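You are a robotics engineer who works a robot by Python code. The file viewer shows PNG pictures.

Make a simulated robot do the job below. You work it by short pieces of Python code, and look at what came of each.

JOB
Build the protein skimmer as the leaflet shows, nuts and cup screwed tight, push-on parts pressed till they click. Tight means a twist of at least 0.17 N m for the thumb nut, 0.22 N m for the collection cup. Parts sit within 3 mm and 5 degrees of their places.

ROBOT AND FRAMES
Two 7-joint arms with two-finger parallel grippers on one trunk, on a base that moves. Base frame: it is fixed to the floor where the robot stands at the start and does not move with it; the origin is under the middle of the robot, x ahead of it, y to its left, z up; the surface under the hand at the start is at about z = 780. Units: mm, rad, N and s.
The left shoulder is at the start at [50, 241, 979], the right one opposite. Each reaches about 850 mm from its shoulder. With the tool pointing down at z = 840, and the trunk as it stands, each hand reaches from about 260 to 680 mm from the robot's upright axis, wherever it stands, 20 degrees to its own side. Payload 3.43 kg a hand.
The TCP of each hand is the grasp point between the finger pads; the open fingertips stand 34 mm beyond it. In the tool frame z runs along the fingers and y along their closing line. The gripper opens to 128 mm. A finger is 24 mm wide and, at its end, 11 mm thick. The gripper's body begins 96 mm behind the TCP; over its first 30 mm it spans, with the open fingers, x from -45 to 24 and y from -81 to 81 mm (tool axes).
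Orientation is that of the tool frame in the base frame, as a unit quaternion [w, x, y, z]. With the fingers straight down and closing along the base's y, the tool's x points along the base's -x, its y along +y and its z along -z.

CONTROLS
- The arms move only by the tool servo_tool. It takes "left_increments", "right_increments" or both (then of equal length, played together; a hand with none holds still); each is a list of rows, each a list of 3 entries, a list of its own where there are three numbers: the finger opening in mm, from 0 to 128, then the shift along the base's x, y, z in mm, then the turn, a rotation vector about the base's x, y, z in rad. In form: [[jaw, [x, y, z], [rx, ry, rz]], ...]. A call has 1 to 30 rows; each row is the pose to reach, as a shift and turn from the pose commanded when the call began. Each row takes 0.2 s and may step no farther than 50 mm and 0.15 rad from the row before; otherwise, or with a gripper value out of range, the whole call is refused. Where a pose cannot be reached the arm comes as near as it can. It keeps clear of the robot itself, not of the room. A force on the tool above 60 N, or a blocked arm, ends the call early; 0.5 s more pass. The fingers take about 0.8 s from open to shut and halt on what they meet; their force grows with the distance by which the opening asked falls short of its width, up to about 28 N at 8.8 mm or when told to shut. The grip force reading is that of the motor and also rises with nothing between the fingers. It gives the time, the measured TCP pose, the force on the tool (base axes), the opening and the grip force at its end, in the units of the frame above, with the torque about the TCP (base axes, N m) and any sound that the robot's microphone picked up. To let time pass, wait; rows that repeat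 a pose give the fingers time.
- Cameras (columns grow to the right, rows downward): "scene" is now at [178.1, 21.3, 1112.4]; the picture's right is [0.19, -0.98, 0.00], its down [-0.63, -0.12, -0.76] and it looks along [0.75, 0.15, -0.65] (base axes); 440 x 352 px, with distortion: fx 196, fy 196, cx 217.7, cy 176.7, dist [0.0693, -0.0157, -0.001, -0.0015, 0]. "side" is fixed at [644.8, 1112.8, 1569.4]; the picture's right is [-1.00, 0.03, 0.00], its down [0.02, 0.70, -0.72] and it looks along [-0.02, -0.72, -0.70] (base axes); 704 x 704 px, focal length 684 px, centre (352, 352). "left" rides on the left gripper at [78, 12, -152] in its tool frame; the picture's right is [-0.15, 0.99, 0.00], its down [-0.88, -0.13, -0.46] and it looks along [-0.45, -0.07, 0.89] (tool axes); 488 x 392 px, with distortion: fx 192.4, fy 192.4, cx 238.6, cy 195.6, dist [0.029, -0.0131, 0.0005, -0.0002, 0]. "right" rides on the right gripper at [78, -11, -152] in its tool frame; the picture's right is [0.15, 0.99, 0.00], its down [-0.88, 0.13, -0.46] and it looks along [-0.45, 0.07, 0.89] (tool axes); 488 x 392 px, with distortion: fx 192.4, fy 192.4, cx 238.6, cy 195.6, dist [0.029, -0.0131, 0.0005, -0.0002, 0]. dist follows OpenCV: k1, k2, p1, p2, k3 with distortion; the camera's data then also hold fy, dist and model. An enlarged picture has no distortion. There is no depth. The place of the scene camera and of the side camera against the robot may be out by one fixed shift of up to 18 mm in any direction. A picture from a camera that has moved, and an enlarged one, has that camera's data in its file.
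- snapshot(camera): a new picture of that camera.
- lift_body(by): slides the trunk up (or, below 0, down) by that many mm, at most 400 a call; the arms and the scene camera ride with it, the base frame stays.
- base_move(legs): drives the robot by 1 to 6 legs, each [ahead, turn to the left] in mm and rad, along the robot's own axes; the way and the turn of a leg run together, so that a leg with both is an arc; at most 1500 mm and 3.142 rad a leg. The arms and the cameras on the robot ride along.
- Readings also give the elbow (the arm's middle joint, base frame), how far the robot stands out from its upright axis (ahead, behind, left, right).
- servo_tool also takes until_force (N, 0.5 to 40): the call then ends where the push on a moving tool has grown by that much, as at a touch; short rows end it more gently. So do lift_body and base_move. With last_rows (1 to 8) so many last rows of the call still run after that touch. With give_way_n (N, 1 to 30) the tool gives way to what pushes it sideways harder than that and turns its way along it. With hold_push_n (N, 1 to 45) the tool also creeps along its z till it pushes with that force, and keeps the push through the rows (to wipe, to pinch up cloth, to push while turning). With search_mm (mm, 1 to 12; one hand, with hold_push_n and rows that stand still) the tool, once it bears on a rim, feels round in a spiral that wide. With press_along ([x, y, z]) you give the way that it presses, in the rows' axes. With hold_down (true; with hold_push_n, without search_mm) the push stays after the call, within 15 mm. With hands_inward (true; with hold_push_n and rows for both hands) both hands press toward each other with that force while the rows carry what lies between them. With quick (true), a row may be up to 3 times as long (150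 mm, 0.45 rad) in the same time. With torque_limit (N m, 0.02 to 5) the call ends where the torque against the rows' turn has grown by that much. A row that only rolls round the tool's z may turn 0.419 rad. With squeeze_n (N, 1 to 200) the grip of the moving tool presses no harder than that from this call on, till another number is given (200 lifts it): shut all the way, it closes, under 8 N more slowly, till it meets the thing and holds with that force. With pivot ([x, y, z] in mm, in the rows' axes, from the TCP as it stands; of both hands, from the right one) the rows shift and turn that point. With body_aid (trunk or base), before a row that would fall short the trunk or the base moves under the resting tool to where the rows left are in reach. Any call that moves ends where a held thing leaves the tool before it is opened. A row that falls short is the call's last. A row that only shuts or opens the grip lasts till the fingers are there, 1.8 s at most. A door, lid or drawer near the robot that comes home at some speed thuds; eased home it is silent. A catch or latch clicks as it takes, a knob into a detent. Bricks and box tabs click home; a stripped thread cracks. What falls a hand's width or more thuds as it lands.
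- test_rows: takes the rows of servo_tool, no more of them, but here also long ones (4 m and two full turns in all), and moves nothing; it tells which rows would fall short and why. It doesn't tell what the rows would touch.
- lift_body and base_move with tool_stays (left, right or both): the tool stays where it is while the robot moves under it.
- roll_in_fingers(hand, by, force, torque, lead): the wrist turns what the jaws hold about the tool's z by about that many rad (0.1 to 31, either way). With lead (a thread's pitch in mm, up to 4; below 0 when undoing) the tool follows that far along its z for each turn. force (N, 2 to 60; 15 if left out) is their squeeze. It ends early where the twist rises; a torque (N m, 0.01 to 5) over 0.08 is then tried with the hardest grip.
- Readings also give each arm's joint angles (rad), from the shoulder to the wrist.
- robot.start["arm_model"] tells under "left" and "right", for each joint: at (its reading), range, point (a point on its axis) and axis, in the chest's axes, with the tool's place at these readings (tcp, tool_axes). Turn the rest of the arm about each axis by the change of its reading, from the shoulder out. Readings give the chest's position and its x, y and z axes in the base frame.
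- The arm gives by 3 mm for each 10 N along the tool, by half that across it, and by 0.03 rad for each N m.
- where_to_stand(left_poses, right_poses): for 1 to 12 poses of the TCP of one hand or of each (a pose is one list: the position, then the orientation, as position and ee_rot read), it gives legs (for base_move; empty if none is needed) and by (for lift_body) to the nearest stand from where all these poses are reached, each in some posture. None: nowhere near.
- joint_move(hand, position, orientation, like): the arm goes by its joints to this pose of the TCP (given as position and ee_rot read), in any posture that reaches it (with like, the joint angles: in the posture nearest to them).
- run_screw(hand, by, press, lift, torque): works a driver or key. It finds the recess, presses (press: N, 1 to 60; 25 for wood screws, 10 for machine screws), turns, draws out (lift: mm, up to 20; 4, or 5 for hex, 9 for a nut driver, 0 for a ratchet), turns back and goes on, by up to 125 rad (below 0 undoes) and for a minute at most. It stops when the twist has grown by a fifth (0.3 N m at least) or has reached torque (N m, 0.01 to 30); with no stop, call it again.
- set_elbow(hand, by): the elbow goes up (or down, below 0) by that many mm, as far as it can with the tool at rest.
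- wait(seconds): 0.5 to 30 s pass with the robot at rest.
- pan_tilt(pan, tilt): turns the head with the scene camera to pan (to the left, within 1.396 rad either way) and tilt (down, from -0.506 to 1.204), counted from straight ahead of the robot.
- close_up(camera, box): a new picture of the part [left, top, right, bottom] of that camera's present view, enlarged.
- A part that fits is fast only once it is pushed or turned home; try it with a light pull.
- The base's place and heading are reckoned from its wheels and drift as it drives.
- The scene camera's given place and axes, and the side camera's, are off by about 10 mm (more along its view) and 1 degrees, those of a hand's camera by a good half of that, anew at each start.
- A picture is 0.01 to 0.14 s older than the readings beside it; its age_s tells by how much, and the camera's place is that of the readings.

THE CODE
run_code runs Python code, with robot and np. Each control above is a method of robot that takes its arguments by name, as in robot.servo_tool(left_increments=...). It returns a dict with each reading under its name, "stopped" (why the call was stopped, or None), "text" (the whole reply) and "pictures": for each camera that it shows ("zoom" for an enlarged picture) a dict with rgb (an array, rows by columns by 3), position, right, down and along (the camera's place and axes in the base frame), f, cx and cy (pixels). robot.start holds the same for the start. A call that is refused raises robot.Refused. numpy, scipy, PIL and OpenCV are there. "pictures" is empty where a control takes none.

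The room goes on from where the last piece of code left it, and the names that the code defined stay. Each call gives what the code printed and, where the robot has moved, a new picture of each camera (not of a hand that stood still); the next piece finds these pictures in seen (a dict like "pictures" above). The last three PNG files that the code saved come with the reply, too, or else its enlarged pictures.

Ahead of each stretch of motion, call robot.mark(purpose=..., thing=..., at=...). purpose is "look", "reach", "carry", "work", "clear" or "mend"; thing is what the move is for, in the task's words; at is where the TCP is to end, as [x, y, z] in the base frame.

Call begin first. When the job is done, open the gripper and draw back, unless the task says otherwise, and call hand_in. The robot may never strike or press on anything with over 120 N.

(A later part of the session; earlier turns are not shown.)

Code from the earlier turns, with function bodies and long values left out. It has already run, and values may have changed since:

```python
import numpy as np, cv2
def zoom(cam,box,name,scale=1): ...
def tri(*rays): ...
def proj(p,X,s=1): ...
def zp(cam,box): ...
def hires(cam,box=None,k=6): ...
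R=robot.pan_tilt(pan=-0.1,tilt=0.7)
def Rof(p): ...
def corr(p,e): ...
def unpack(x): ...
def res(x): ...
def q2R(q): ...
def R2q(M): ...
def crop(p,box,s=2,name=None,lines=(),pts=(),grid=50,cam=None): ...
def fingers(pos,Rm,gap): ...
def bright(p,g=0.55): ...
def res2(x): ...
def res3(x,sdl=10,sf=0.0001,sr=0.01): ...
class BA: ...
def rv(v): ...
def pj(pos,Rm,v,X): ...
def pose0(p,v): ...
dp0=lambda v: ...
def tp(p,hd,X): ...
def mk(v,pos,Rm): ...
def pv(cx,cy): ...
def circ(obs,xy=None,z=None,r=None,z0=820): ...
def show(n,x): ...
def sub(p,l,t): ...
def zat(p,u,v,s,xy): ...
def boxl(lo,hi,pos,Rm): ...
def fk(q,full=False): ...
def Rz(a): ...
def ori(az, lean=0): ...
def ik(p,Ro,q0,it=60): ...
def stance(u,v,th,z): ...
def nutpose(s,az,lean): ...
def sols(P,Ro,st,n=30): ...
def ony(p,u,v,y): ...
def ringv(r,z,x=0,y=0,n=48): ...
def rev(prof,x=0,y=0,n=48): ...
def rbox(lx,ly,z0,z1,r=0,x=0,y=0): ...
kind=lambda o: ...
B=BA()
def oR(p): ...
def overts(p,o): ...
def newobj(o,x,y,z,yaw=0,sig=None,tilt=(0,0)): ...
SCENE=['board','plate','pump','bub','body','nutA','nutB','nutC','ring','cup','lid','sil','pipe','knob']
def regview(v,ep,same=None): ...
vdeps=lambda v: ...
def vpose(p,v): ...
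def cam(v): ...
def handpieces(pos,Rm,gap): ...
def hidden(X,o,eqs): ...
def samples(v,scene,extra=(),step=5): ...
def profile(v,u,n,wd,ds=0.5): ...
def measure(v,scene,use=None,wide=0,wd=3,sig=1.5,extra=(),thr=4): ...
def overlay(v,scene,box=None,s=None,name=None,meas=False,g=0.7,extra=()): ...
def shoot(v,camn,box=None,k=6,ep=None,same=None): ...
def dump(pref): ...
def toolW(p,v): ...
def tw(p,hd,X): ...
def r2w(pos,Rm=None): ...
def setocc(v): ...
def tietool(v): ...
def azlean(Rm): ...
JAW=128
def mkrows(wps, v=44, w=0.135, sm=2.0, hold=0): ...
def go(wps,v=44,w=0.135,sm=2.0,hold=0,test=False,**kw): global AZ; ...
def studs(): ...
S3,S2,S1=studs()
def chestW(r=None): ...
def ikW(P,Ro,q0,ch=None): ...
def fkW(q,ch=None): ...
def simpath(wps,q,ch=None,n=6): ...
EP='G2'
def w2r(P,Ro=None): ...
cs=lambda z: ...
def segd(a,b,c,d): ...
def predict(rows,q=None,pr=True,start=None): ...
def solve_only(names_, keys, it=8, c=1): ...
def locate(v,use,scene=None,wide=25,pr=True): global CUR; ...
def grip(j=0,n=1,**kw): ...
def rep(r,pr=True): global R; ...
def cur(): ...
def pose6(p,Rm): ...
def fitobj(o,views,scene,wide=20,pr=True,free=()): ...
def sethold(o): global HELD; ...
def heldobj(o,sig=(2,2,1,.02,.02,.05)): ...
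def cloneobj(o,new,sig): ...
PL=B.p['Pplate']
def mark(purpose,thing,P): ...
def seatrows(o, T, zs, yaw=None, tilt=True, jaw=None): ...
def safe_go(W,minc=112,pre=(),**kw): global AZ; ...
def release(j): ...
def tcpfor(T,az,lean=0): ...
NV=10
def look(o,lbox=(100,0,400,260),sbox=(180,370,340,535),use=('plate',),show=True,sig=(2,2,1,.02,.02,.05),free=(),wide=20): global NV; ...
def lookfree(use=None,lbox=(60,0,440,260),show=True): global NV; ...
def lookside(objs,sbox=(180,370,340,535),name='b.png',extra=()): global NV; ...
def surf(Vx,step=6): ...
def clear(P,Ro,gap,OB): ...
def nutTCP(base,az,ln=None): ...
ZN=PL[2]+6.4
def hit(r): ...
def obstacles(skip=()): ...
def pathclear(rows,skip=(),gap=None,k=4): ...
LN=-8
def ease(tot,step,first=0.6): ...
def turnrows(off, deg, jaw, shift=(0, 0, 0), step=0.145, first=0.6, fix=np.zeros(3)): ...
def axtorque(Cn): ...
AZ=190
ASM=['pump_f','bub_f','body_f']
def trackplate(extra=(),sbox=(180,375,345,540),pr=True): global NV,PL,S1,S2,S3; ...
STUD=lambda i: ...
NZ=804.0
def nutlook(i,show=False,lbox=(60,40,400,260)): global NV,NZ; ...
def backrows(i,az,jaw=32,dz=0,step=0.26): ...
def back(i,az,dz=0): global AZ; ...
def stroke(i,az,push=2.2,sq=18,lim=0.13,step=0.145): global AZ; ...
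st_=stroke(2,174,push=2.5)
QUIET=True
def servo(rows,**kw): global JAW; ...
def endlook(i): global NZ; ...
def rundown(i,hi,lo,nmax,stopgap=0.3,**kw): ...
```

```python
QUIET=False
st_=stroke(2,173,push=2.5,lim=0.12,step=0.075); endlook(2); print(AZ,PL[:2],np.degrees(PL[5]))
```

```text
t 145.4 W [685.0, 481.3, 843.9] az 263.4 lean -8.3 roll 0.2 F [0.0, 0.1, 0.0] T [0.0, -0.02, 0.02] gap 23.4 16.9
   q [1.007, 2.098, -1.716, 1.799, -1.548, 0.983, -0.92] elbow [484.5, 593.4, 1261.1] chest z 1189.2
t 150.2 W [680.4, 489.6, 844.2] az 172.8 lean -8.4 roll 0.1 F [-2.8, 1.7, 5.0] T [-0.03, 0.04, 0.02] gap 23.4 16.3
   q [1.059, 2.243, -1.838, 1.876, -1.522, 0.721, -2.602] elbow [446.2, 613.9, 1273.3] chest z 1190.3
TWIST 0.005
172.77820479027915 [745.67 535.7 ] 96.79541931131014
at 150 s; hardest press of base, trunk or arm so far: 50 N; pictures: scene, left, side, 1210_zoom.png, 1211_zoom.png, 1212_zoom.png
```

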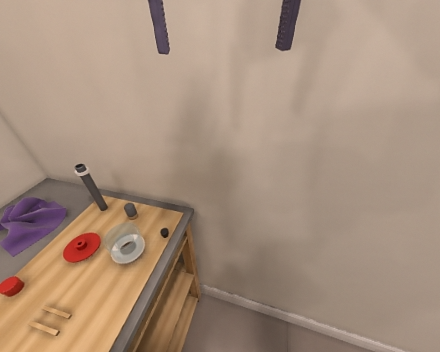

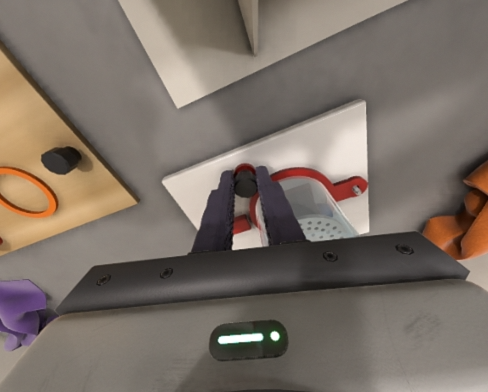

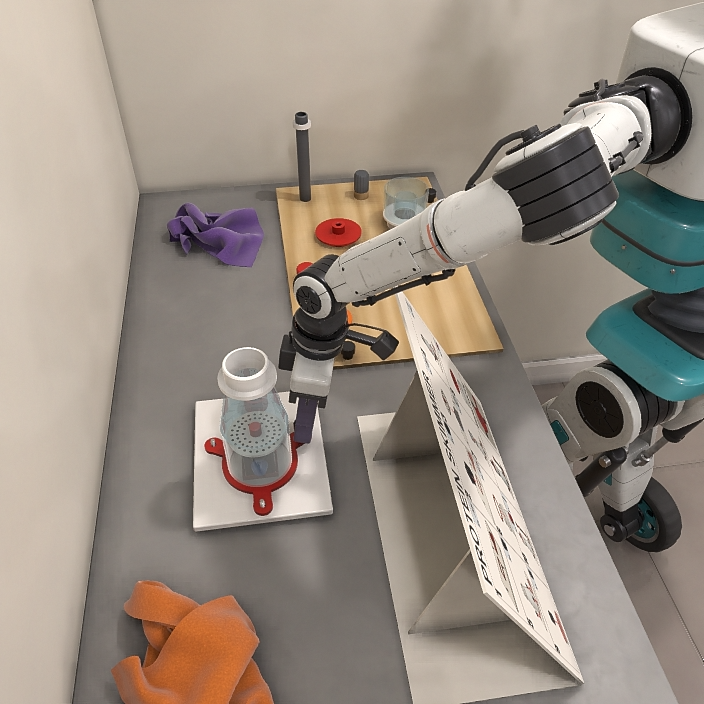

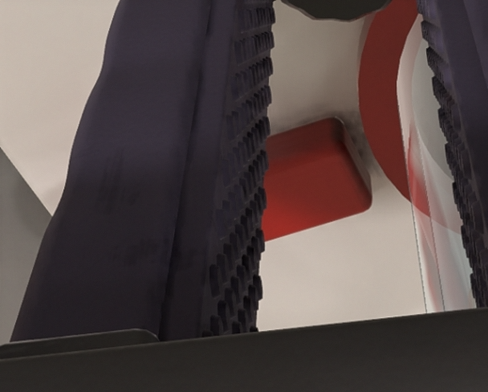

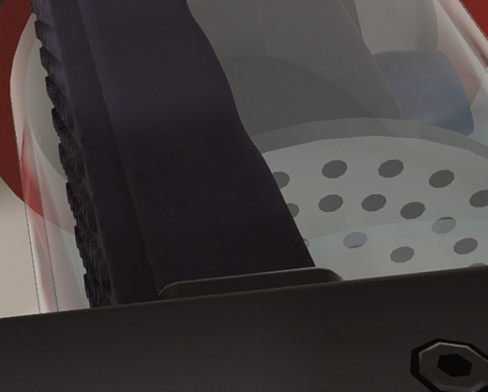

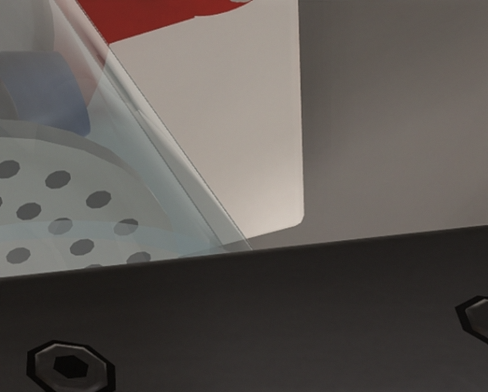

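```python
back(2,263); nutlook(2,True)
st_=stroke(2,173,push=2.5,lim=0.12,step=0.075); endlook(2); print(AZ,PL[:2],np.degrees(PL[5]))
```

```text
t 152.5 W [685.5, 483.2, 842.6] az 263.6 lean -8.2 roll 0.3 F [0.4, -0.2, -0.1] T [0.0, 0.04, 0.03] gap 32.4 0.1
   q [0.997, 2.1, -1.712, 1.796, -1.539, 0.976, -0.923] elbow [485.1, 591.3, 1263.1] chest z 1189.1
plate [745.68 535.7 ] 96.80 moved [0.01 0.  ] 0.00 body off [-0.39  0.51]
nut off [-0.09 -0.08] gap to ear -0.06 tilt [-0.25  0.09] | head in tool [-2.17 -0.   23.7 ] az 263.4 lean -8.2 roll 0.2 tool z 842.38
t 153.6 W [685.4, 483.1, 842.6] az 263.0 lean -8.4 roll 0.3 F [-1.5, 0.2, 0.5] T [0.03, 0.02, 0.01] gap 23.4 16.2
   q [0.997, 2.1, -1.712, 1.798, -1.541, 0.976, -0.929] elbow [485.1, 591.3, 1263.1] chest z 1189.1
   >> left_mean force: [-0.16, 0.11, 0.08]
t 158.3 W [680.7, 489.1, 842.8] az 172.9 lean -8.7 roll 0.3 F [0.4, 4.4, 2.9] T [-0.08, 0.02, 0.04] gap 23.4 16.6
   q [1.058, 2.244, -1.838, 1.883, -1.536, 0.714, -2.588] elbow [446.0, 612.5, 1273.5] chest z 1189.3
TWIST 0.014
172.91136076962167 [745.66 535.68] 96.80039990652365
at 158 s; hardest press of base, trunk or arm so far: 50 N; pictures: scene, side, a.png, b.png
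```

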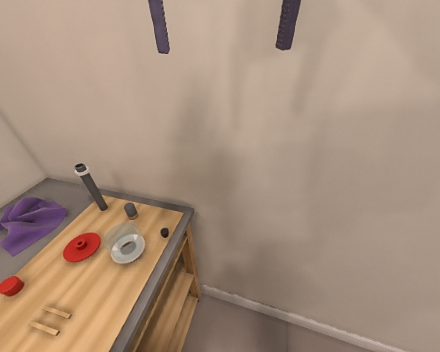

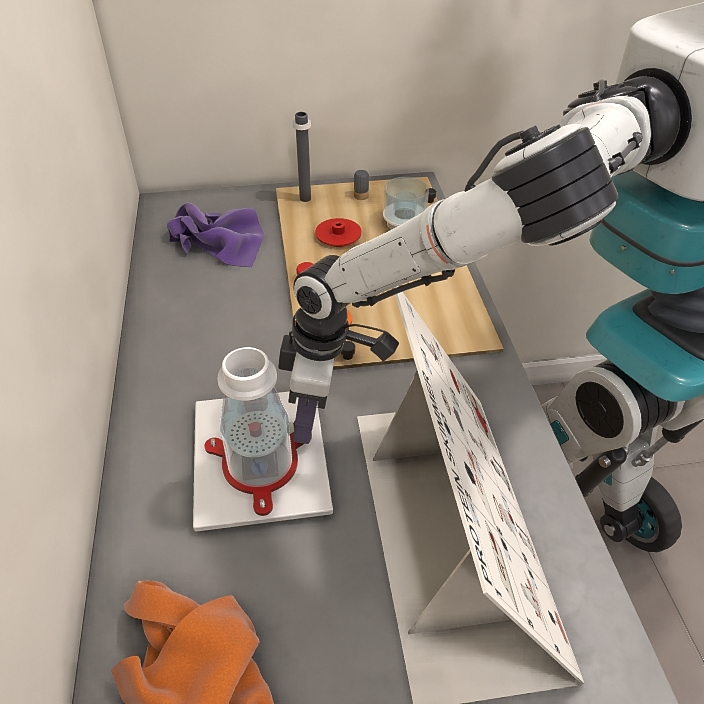

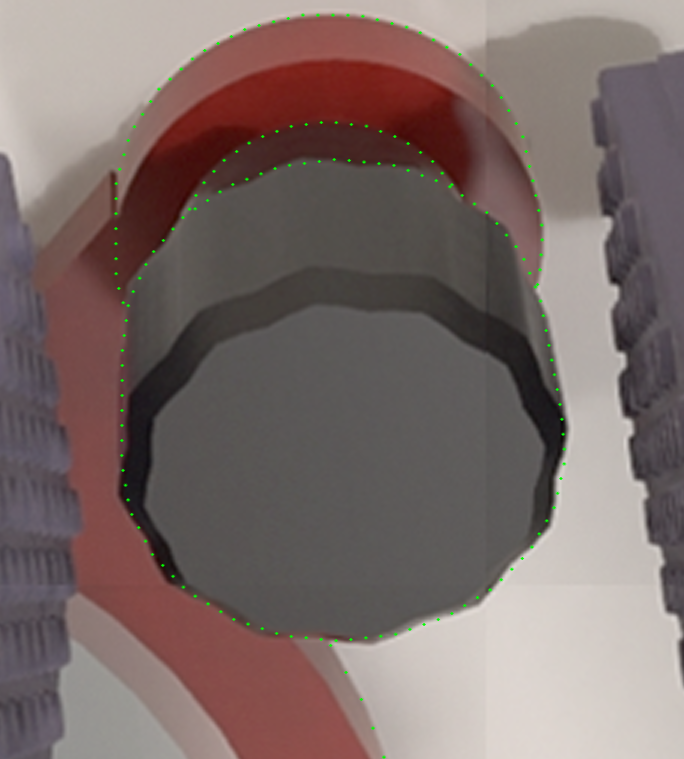

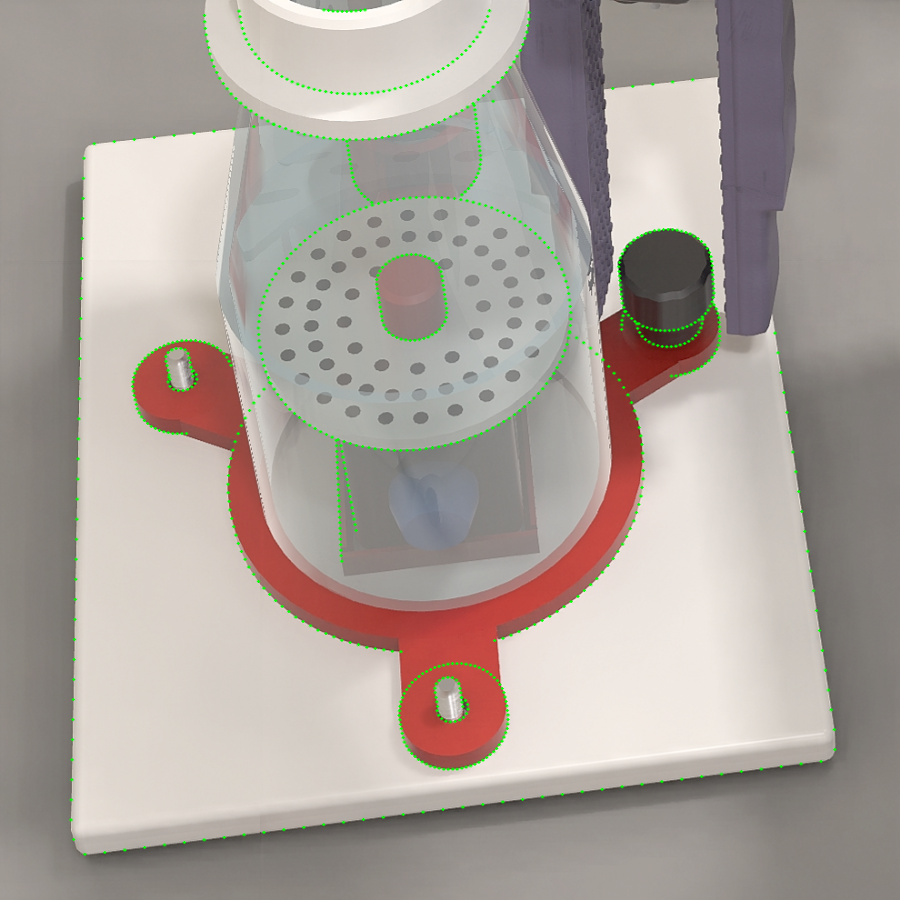

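```python
back(2,263,dz=0.7); nutlook(2,False)
st_=stroke(2,173,push=2.5,lim=0.12,step=0.075); endlook(2); print(AZ,PL[:2],np.degrees(PL[5])); overlay('s%d'%NV,SCENE,name='a.png',s=0.6)
```

```text
t 160.7 W [685.3, 483.4, 843.1] az 263.4 lean -8.0 roll 0.3 F [-0.5, 0.2, -0.4] T [-0.02, -0.02, 0.02] gap 32.2 0.0
   q [0.974, 2.1, -1.702, 1.798, -1.525, 0.962, -0.929] elbow [486.0, 589.4, 1265.2] chest z 1189.1
plate [745.66 535.68] 96.80 moved [ 0. -0.] 0.00 body off [-0.39  0.49]
nut off [-0.06 -0.09] gap to ear -0.34 tilt [-0.18  0.04] | head in tool [-2.45 -0.2  25.04] az 263.3 lean -8.0 roll 0.2 tool z 843.41
t 161.8 W [685.4, 483.4, 843.2] az 262.9 lean -7.9 roll 0.3 F [0.2, 0.8, 0.1] T [-0.01, -0.05, 0.04] gap 23.4 15.6
   q [0.974, 2.1, -1.703, 1.798, -1.525, 0.96, -0.935] elbow [486.0, 589.4, 1265.2] chest z 1189.1
   >> left_mean force: [-0.08, 0.14, 0.15]
t 166.6 W [679.9, 490.2, 844.5] az 172.9 lean -8.2 roll 0.4 F [-2.8, 1.7, 7.7] T [0.01, 0.05, 0.04] gap 23.4 15.8
   q [1.054, 2.243, -1.829, 1.876, -1.522, 0.726, -2.595] elbow [447.6, 612.7, 1274.9] chest z 1189.0
TWIST 0.028
172.91644302177406 [745.6  535.66] 96.78273305943222
at 167 s; hardest press of base, trunk or arm so far: 50 N; pictures: scene, side, a.png
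```

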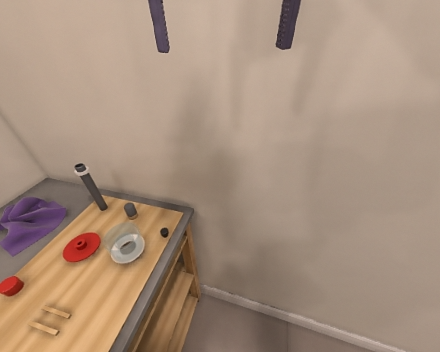

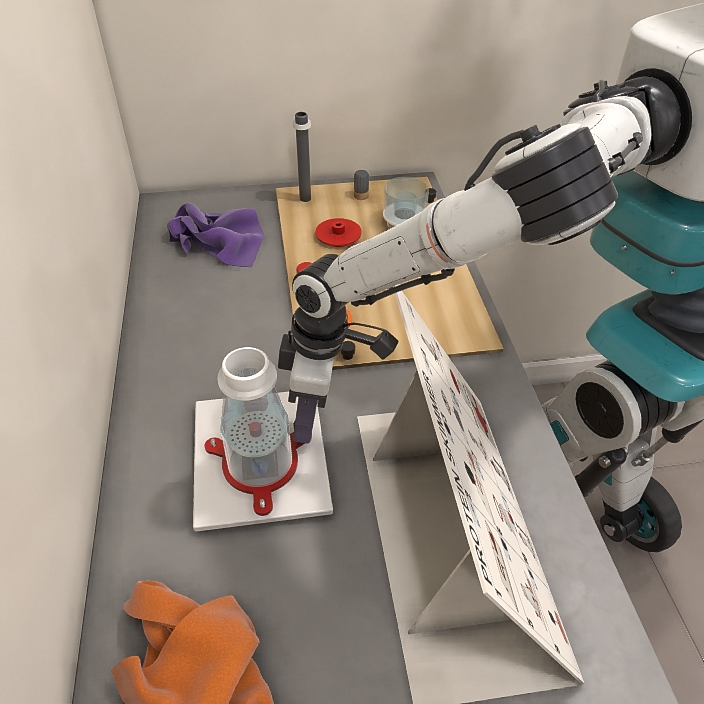

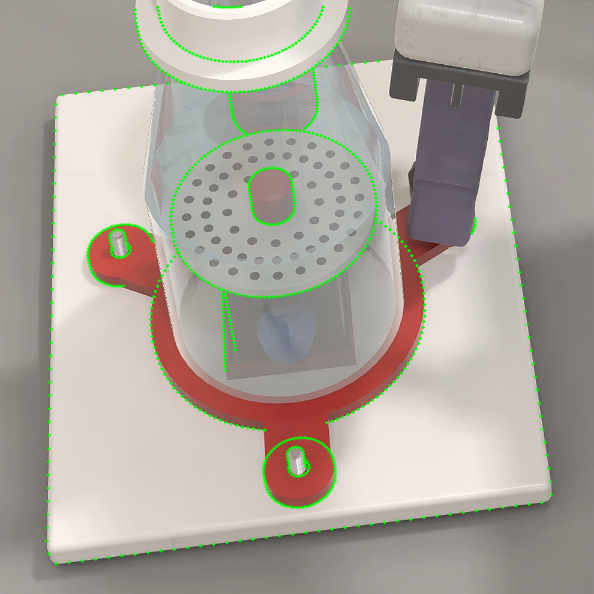

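```python
back(2,263,dz=0.7); nutlook(2,False)
st_=stroke(2,173,push=2.5,lim=0.12,step=0.075); endlook(2); print(AZ,PL[:2],np.degrees(PL[5])); overlay('s%d'%NV,SCENE,name='a.png',s=0.6)
```

```text
t 168.9 W [684.9, 481.6, 845.7] az 262.8 lean -8.3 roll 0.4 F [-0.1, 0.7, 0.0] T [0.02, -0.01, 0.02] gap 32.3 0.0
   q [0.979, 2.1, -1.7, 1.799, -1.529, 0.97, -0.935] elbow [485.2, 589.2, 1267.6] chest z 1191.1
plate [745.6  535.67] 96.78 moved [0. 0.] 0.00 body off [-0.39  0.46]
nut off [-0.05 -0.08] gap to ear -0.59 tilt [-0.18  0.01] | head in tool [-2.81 -0.09 26.35] az 262.7 lean -8.1 roll 0.4 tool z 844.40
t 170.2 W [685.0, 481.6, 845.8] az 262.8 lean -8.2 roll 0.5 F [0.2, 0.1, 0.3] T [0.0, 0.01, 0.01] gap 23.7 16.2
   q [0.979, 2.1, -1.7, 1.798, -1.529, 0.972, -0.937] elbow [485.2, 589.2, 1267.6] chest z 1191.1
   >> left_mean force: [0.25, -0.08, -0.07]
t 174.9 W [679.7, 490.4, 845.1] az 173.3 lean -8.3 roll 0.1 F [-0.3, 2.6, 3.2] T [-0.05, 0.03, 0.06] gap 23.7 16.7
   q [1.045, 2.244, -1.827, 1.881, -1.52, 0.717, -2.587] elbow [443.7, 610.7, 1275.9] chest z 1191.0
TWIST 0.043
173.34839722469349 [745.6  535.66] 96.77987640618313
at 175 s; hardest press of base, trunk or arm so far: 50 N; pictures: scene, side, a.png
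```

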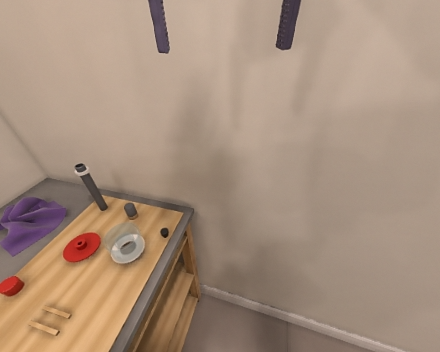

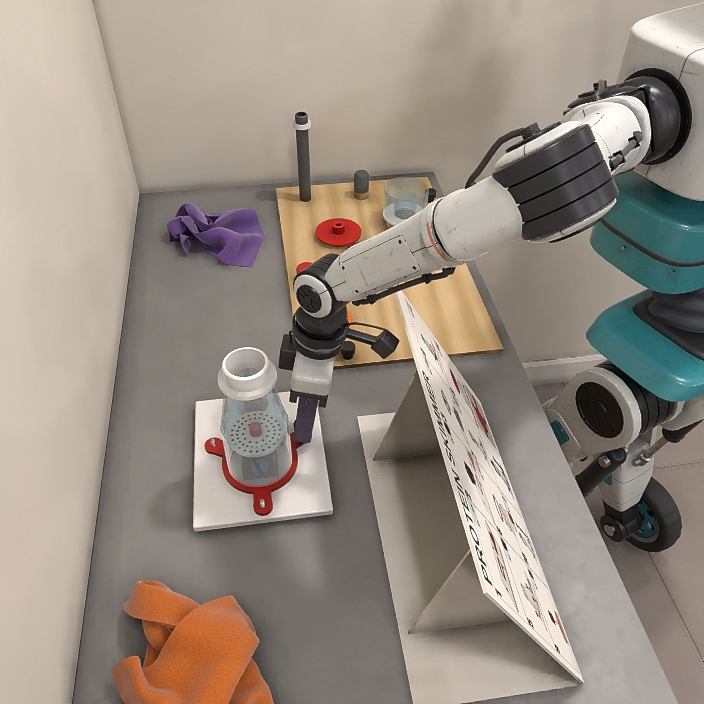

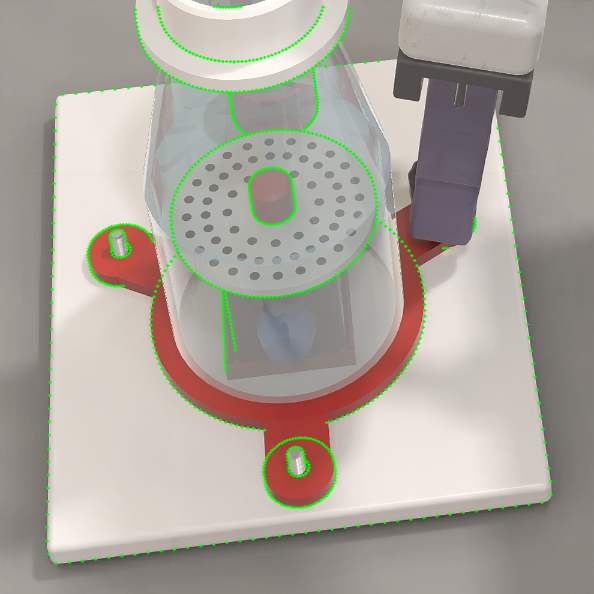

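```python
back(2,263,dz=0); nutlook(2,False); zoom('side',[275,405,335,465],'b.png')
st_=stroke(2,173,push=2.5,lim=0.12,step=0.06); endlook(2); print(AZ,PL[:2],np.degrees(PL[5])); overlay('s%d'%NV,SCENE,name='a.png',s=0.6)
```

```text
t 177.4 W [685.6, 483.8, 841.8] az 262.7 lean -8.2 roll 0.4 F [-0.1, 1.0, 0.0] T [-0.01, 0.0, -0.02] gap 32.3 0.0
   q [0.977, 2.098, -1.71, 1.799, -1.534, 0.958, -0.934] elbow [485.3, 591.2, 1264.5] chest z 1190.9
plate [745.6  535.66] 96.79 moved [0. 0.] 0.01 body off [-0.39  0.46]
nut off [-0.06 -0.09] gap to ear -0.82 tilt [-0.19 -0.  ] | head in tool [-2.09 -0.72 23.15] az 262.7 lean -8.1 roll 0.2 tool z 841.10
t 178.5 W [686.5, 483.8, 842.5] az 262.7 lean -8.2 roll 0.4 F [0.9, 0.6, -0.4] T [-0.02, -0.02, 0.0] gap 23.2 16.8
   q [0.977, 2.096, -1.709, 1.799, -1.534, 0.958, -0.932] elbow [486.1, 586.5, 1265.6] chest z 1190.9
t 181.0 W [683.6, 483.7, 841.3] az 242.5 lean -8.2 roll 0.3 F [-0.1, 0.6, 0.9] T [0.04, -0.03, -0.08] gap 23.2 17.0
   q [0.96, 2.128, -1.721, 1.848, -1.581, 0.888, -1.241] elbow [480.8, 591.8, 1274.4] chest z 1191.0
   >> stopped in row 7 (left hand): the torque grew by the amount asked; the commanded pose is now the measured one
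TWIST -0.082
242.52463429318263 [745.58 535.65] 96.77762560342049
at 181 s; hardest press of base, trunk or arm so far: 50 N; pictures: scene, left, side, b.png, a.png
```

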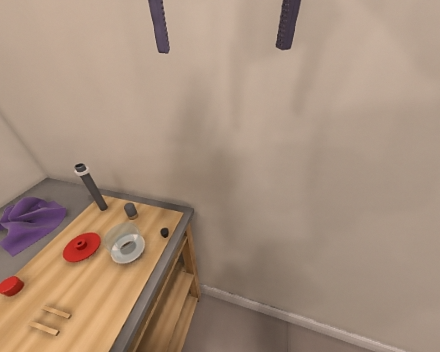

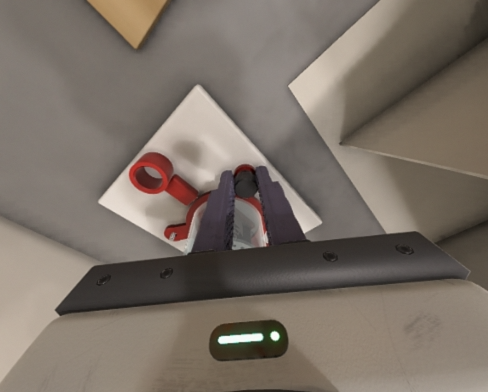

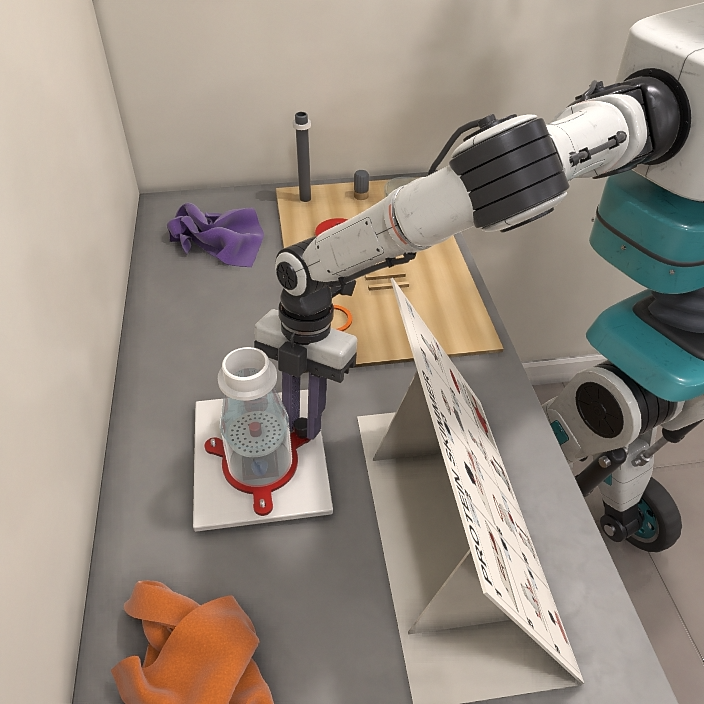

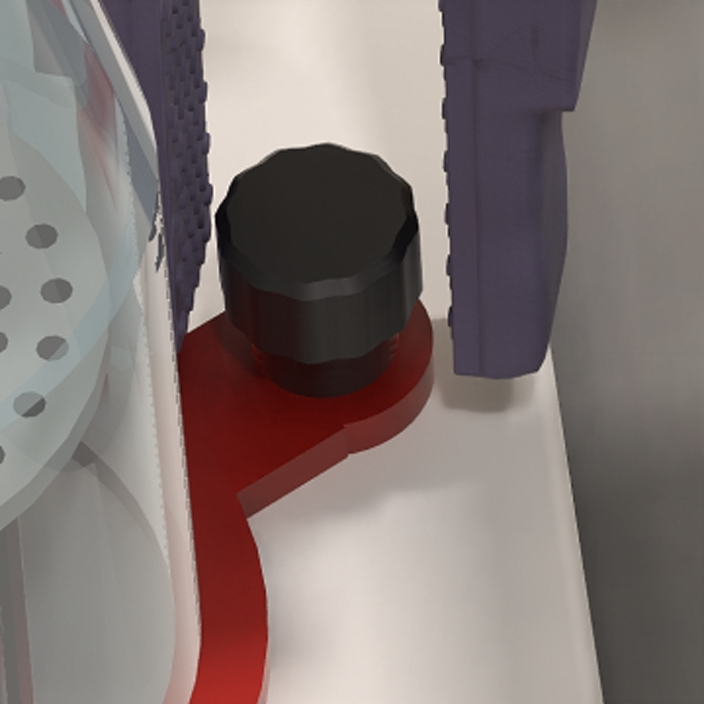

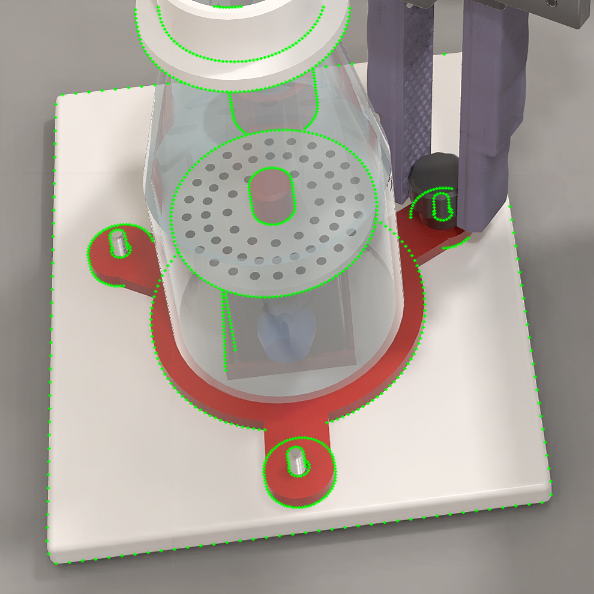

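```python
def nudge(Cn,deg,dz=0,**kw):
    global AZ
    a,_=cur(); rows=turnrows((a-Cn)*[1,1,0],deg,0,[0,0,dz],step=0.03,first=1); servo(rows+[rows[-1]],**kw); AZ+=deg
    tq=axtorque(Cn); print('  az %.1f twist %.3f'%(azlean(cur()[1])[0],tq),'F',R['left_ft_force'],'T',R['left_wrist_torque'],'grip',R['left_finger_force']); return tq
mark('work','thumb nut 1: tighten',cur()[0]); QUIET=True
tq=nudge(S2,-1.5,-3)
if tq<0.22: tq=nudge(S2,-2)
endlook(2); print(PL[:2],np.degrees(PL[5])); overlay('l%d'%NV,SCENE+['nut_h'],'nut_h',name='a.png')
```

```text
az 241.3 twist 0.136 F [-1.9, -0.3, 7.9] T [-0.02, 0.01, 0.15] grip 16.7
  az 239.6 twist 0.124 F [-3.7, -0.5, 6.7] T [0.04, 0.0, 0.15] grip 16.2
[745.58 535.65] 96.7784833646732
at 182 s; hardest press of base, trunk or arm so far: 50 N; pictures: scene, side, a.png
```

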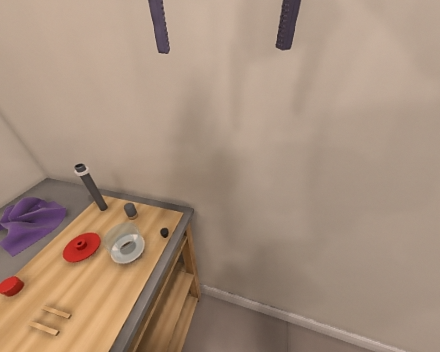

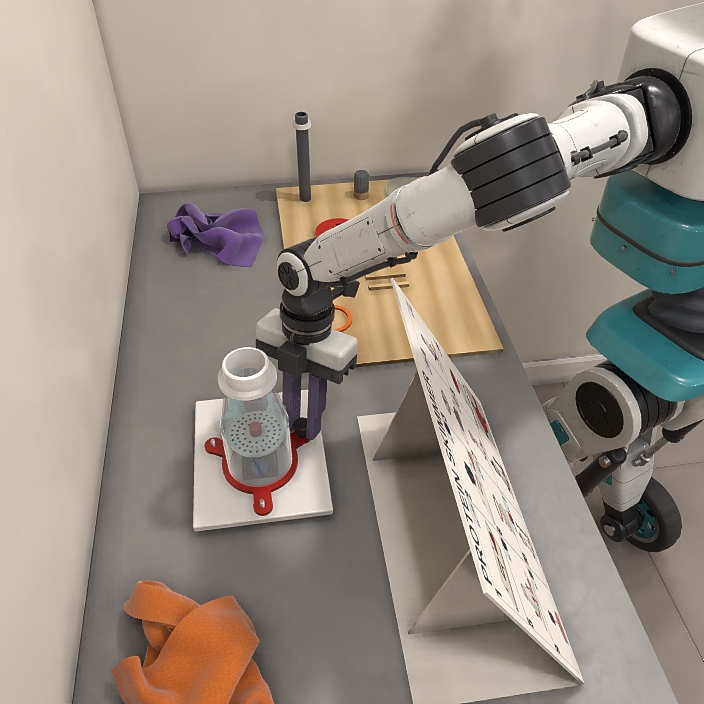

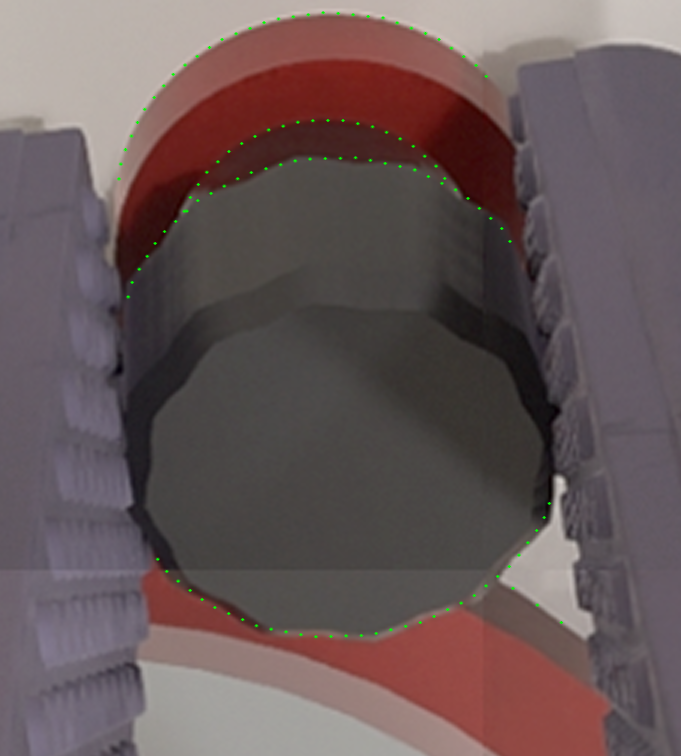

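```python
for k in range(4):
    tq=nudge(S2,-7,squeeze_n=24)
    if tq>0.245: break
endlook(2); print(PL[:2],np.degrees(PL[5])); overlay('l%d'%NV,SCENE+['nut_h'],'nut_h',name='a.png')
```

```text
az 232.8 twist 0.179 F [-4.6, -0.2, 8.2] T [-0.04, -0.05, 0.21] grip 21.7
  az 225.7 twist 0.216 F [-2.2, -0.3, 8.1] T [0.06, 0.08, 0.23] grip 22.2
  az 218.8 twist 0.275 F [-1.7, -1.2, 6.7] T [0.1, -0.06, 0.28] grip 22.5
[745.59 535.65] 96.77824393488618
at 186 s; hardest press of base, trunk or arm so far: 50 N; pictures: scene, left, side, a.png
```

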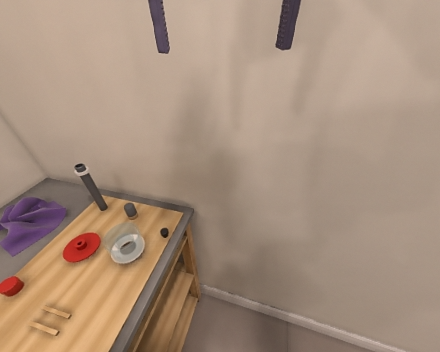

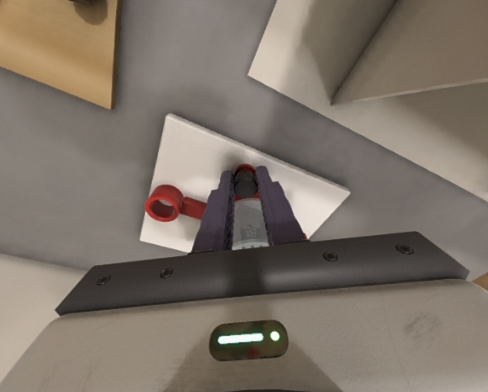

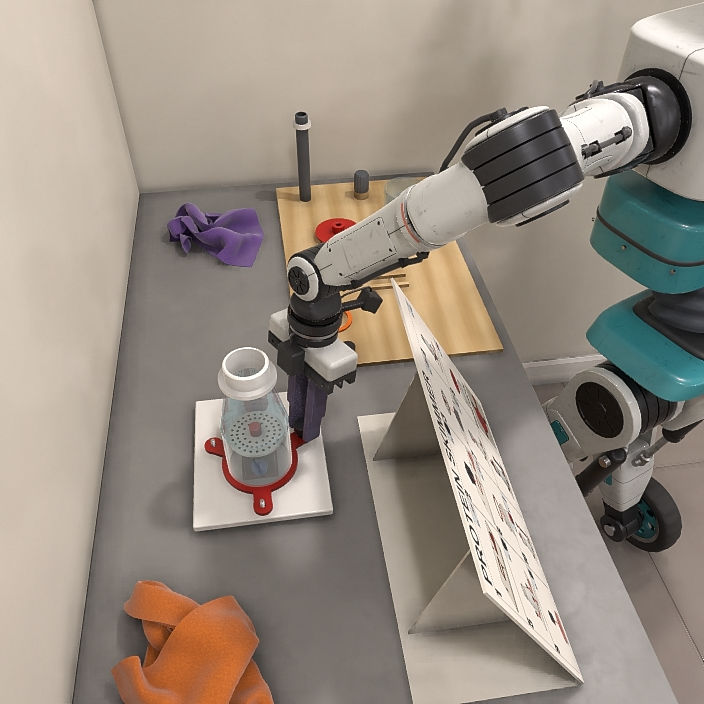

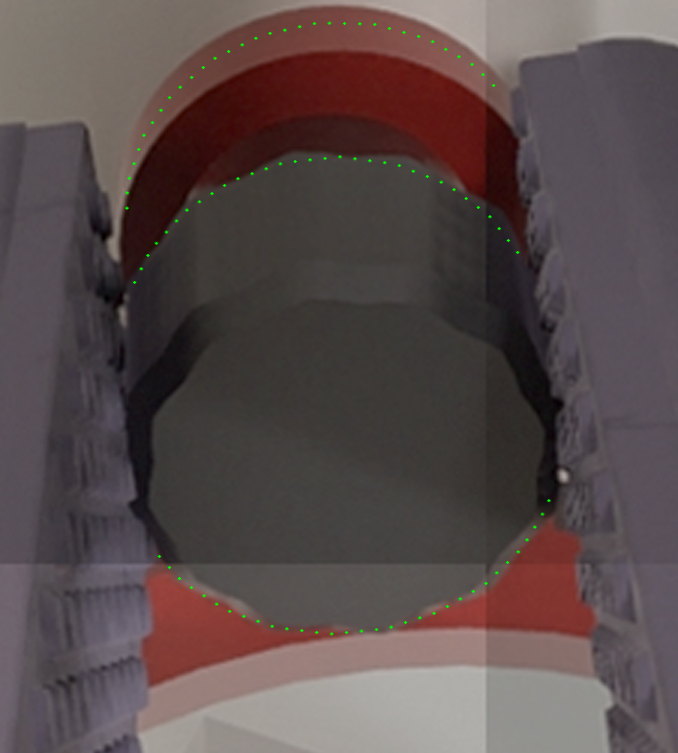

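```python
QUIET=False
def letgo(j):
    F=np.array(R['left_ft_force']); c=(F*[.25,.25,.33]).round(2).tolist(); return servo([[j,c,[0,0,0]]]*2)
def fixnut(i):
    S=STUD(i); newobj('nut_%d'%i,S[0],S[1],ZN-0.9); SCENE.append('nut_%d'%i); ASM.append('nut_%d'%i)
mark('clear','thumb nut 1',cur()[0]+[0,-20,30]); letgo(36); fixnut(2)
a=cur()[0]+[0,2,0]; T,_=nutTCP(B.p['PnutC'][:3],300); mark('reach','thumb nut 2',T)
W=[(a+[0,-4,26],225,LN,38,.3),(a+[-8,-70,45],262,LN,42),(T+[3,10,48],300,LN,42),(T+[0,0,30],None,None,42,.5)]
assert pathclear(mkrows(W)[0][1:],k=6)>3
safe_go(W,hold=1)
trackplate(); lookfree(use=['board','ring','knob','nutC','lid','cup']); overlay('s%d'%(NV-1),SCENE,name='b.png')
```

```text
t 187.2 W [681.2, 484.8, 840.8] az 218.1 lean -8.2 roll 0.2 F [0.2, 0.0, 0.5] T [-0.04, -0.02, -0.02] gap 36.1 0.0
   q [0.967, 2.171, -1.756, 1.892, -1.614, 0.801, -1.655] elbow [468.5, 601.7, 1276.0] chest z 1190.4
gaps [(('f', 'nut_2'), (3.8, 0)), (('f', 'body_f'), (13.4, 0)), (('f', 'plate'), (14.5, 0)), (('cam', 'leaflet'), (15.8, 0)), (('f', 'nutC'), (16.6, 14)), (('box', 'body_f'), (16.8, 0))]
17 rows; leaflet distance 110 ik 0.1 pred q [ 0.9   1.86 -1.38  2.05 -1.59  1.22  0.23] every row is in reach
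Traceback (most recent call last):
  File "code72", line 11, in <module>
    safe_go(W,hold=1)
    ~~~~~~~^^^^^^^^^^
  File "code45", line 13, in safe_go
    assert worst>=minc and 'every row is in reach' in t
           ^^^^^^^^^^^^^^^^^^^^^^^^^^^^^^^^^^^^^^^^^^^^
AssertionError
at 187 s; hardest press of base, trunk or arm so far: 50 N; pictures: scene, left, side
```

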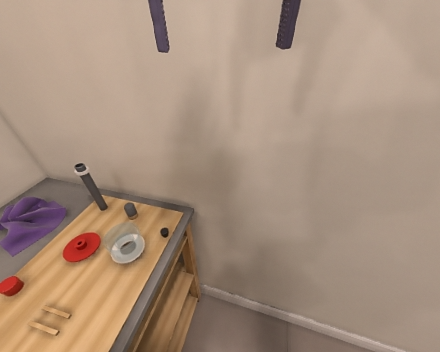

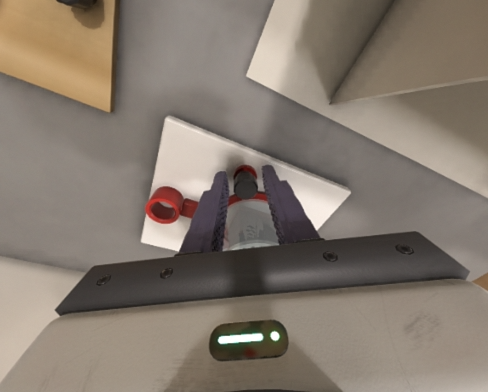

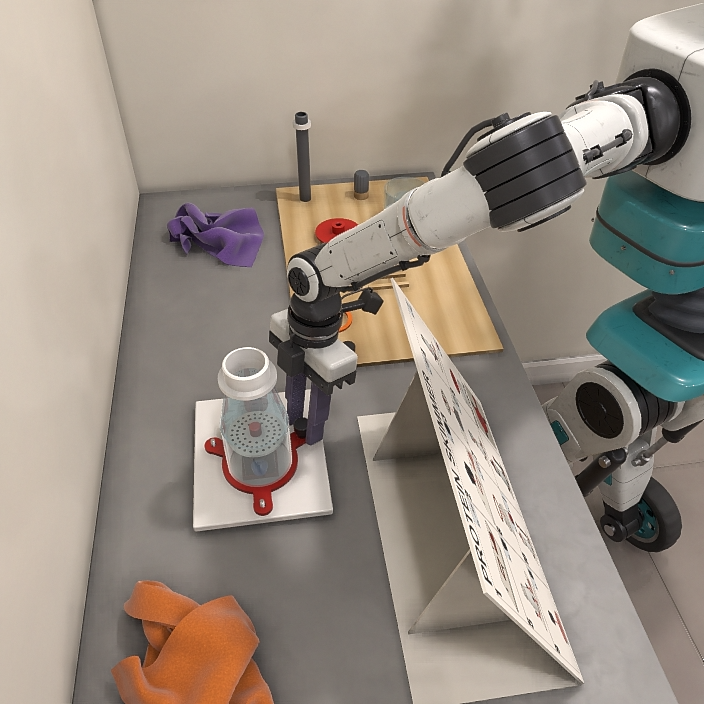

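```python
safe_go(W,minc=105,hold=1)
trackplate(); lookfree(use=['board','ring','knob','nutC','lid','cup']); overlay('s%d'%(NV-1),SCENE,name='b.png')
```

```text
17 rows; leaflet distance 110 ik 0.1 pred q [ 0.9   1.86 -1.38  2.05 -1.59  1.22  0.23] every row is in reach
t 190.9 W [619.3, 315.9, 860.0] az -60.0 lean -8.0 roll 0.1 F [0.0, 0.0, -0.9] T [-0.03, 0.0, -0.01] gap 42.4 0.0
   q [0.88, 1.857, -1.361, 2.049, -1.581, 1.215, 0.223] elbow [539.5, 546.1, 1236.7] chest z 1189.0
plate [745.6  535.65] 96.78 moved [0.01 0.  ] 0.00 body off [-0.42  0.43]
l51 tool [618.75 316.58 859.59] az -60.05 lean -8.38 roll -0.15 minus reading [-0.57  0.63 -0.45] [ 0.42  0.01 -0.04] minus fk [-0.14  1.95 -1.14] [(0.9, ('l51', 'nutC')), (0.2, ('l51', 'ring'))]
at 191 s; hardest press of base, trunk or arm so far: 50 N; pictures: scene, left, side, a.png, b.png
```

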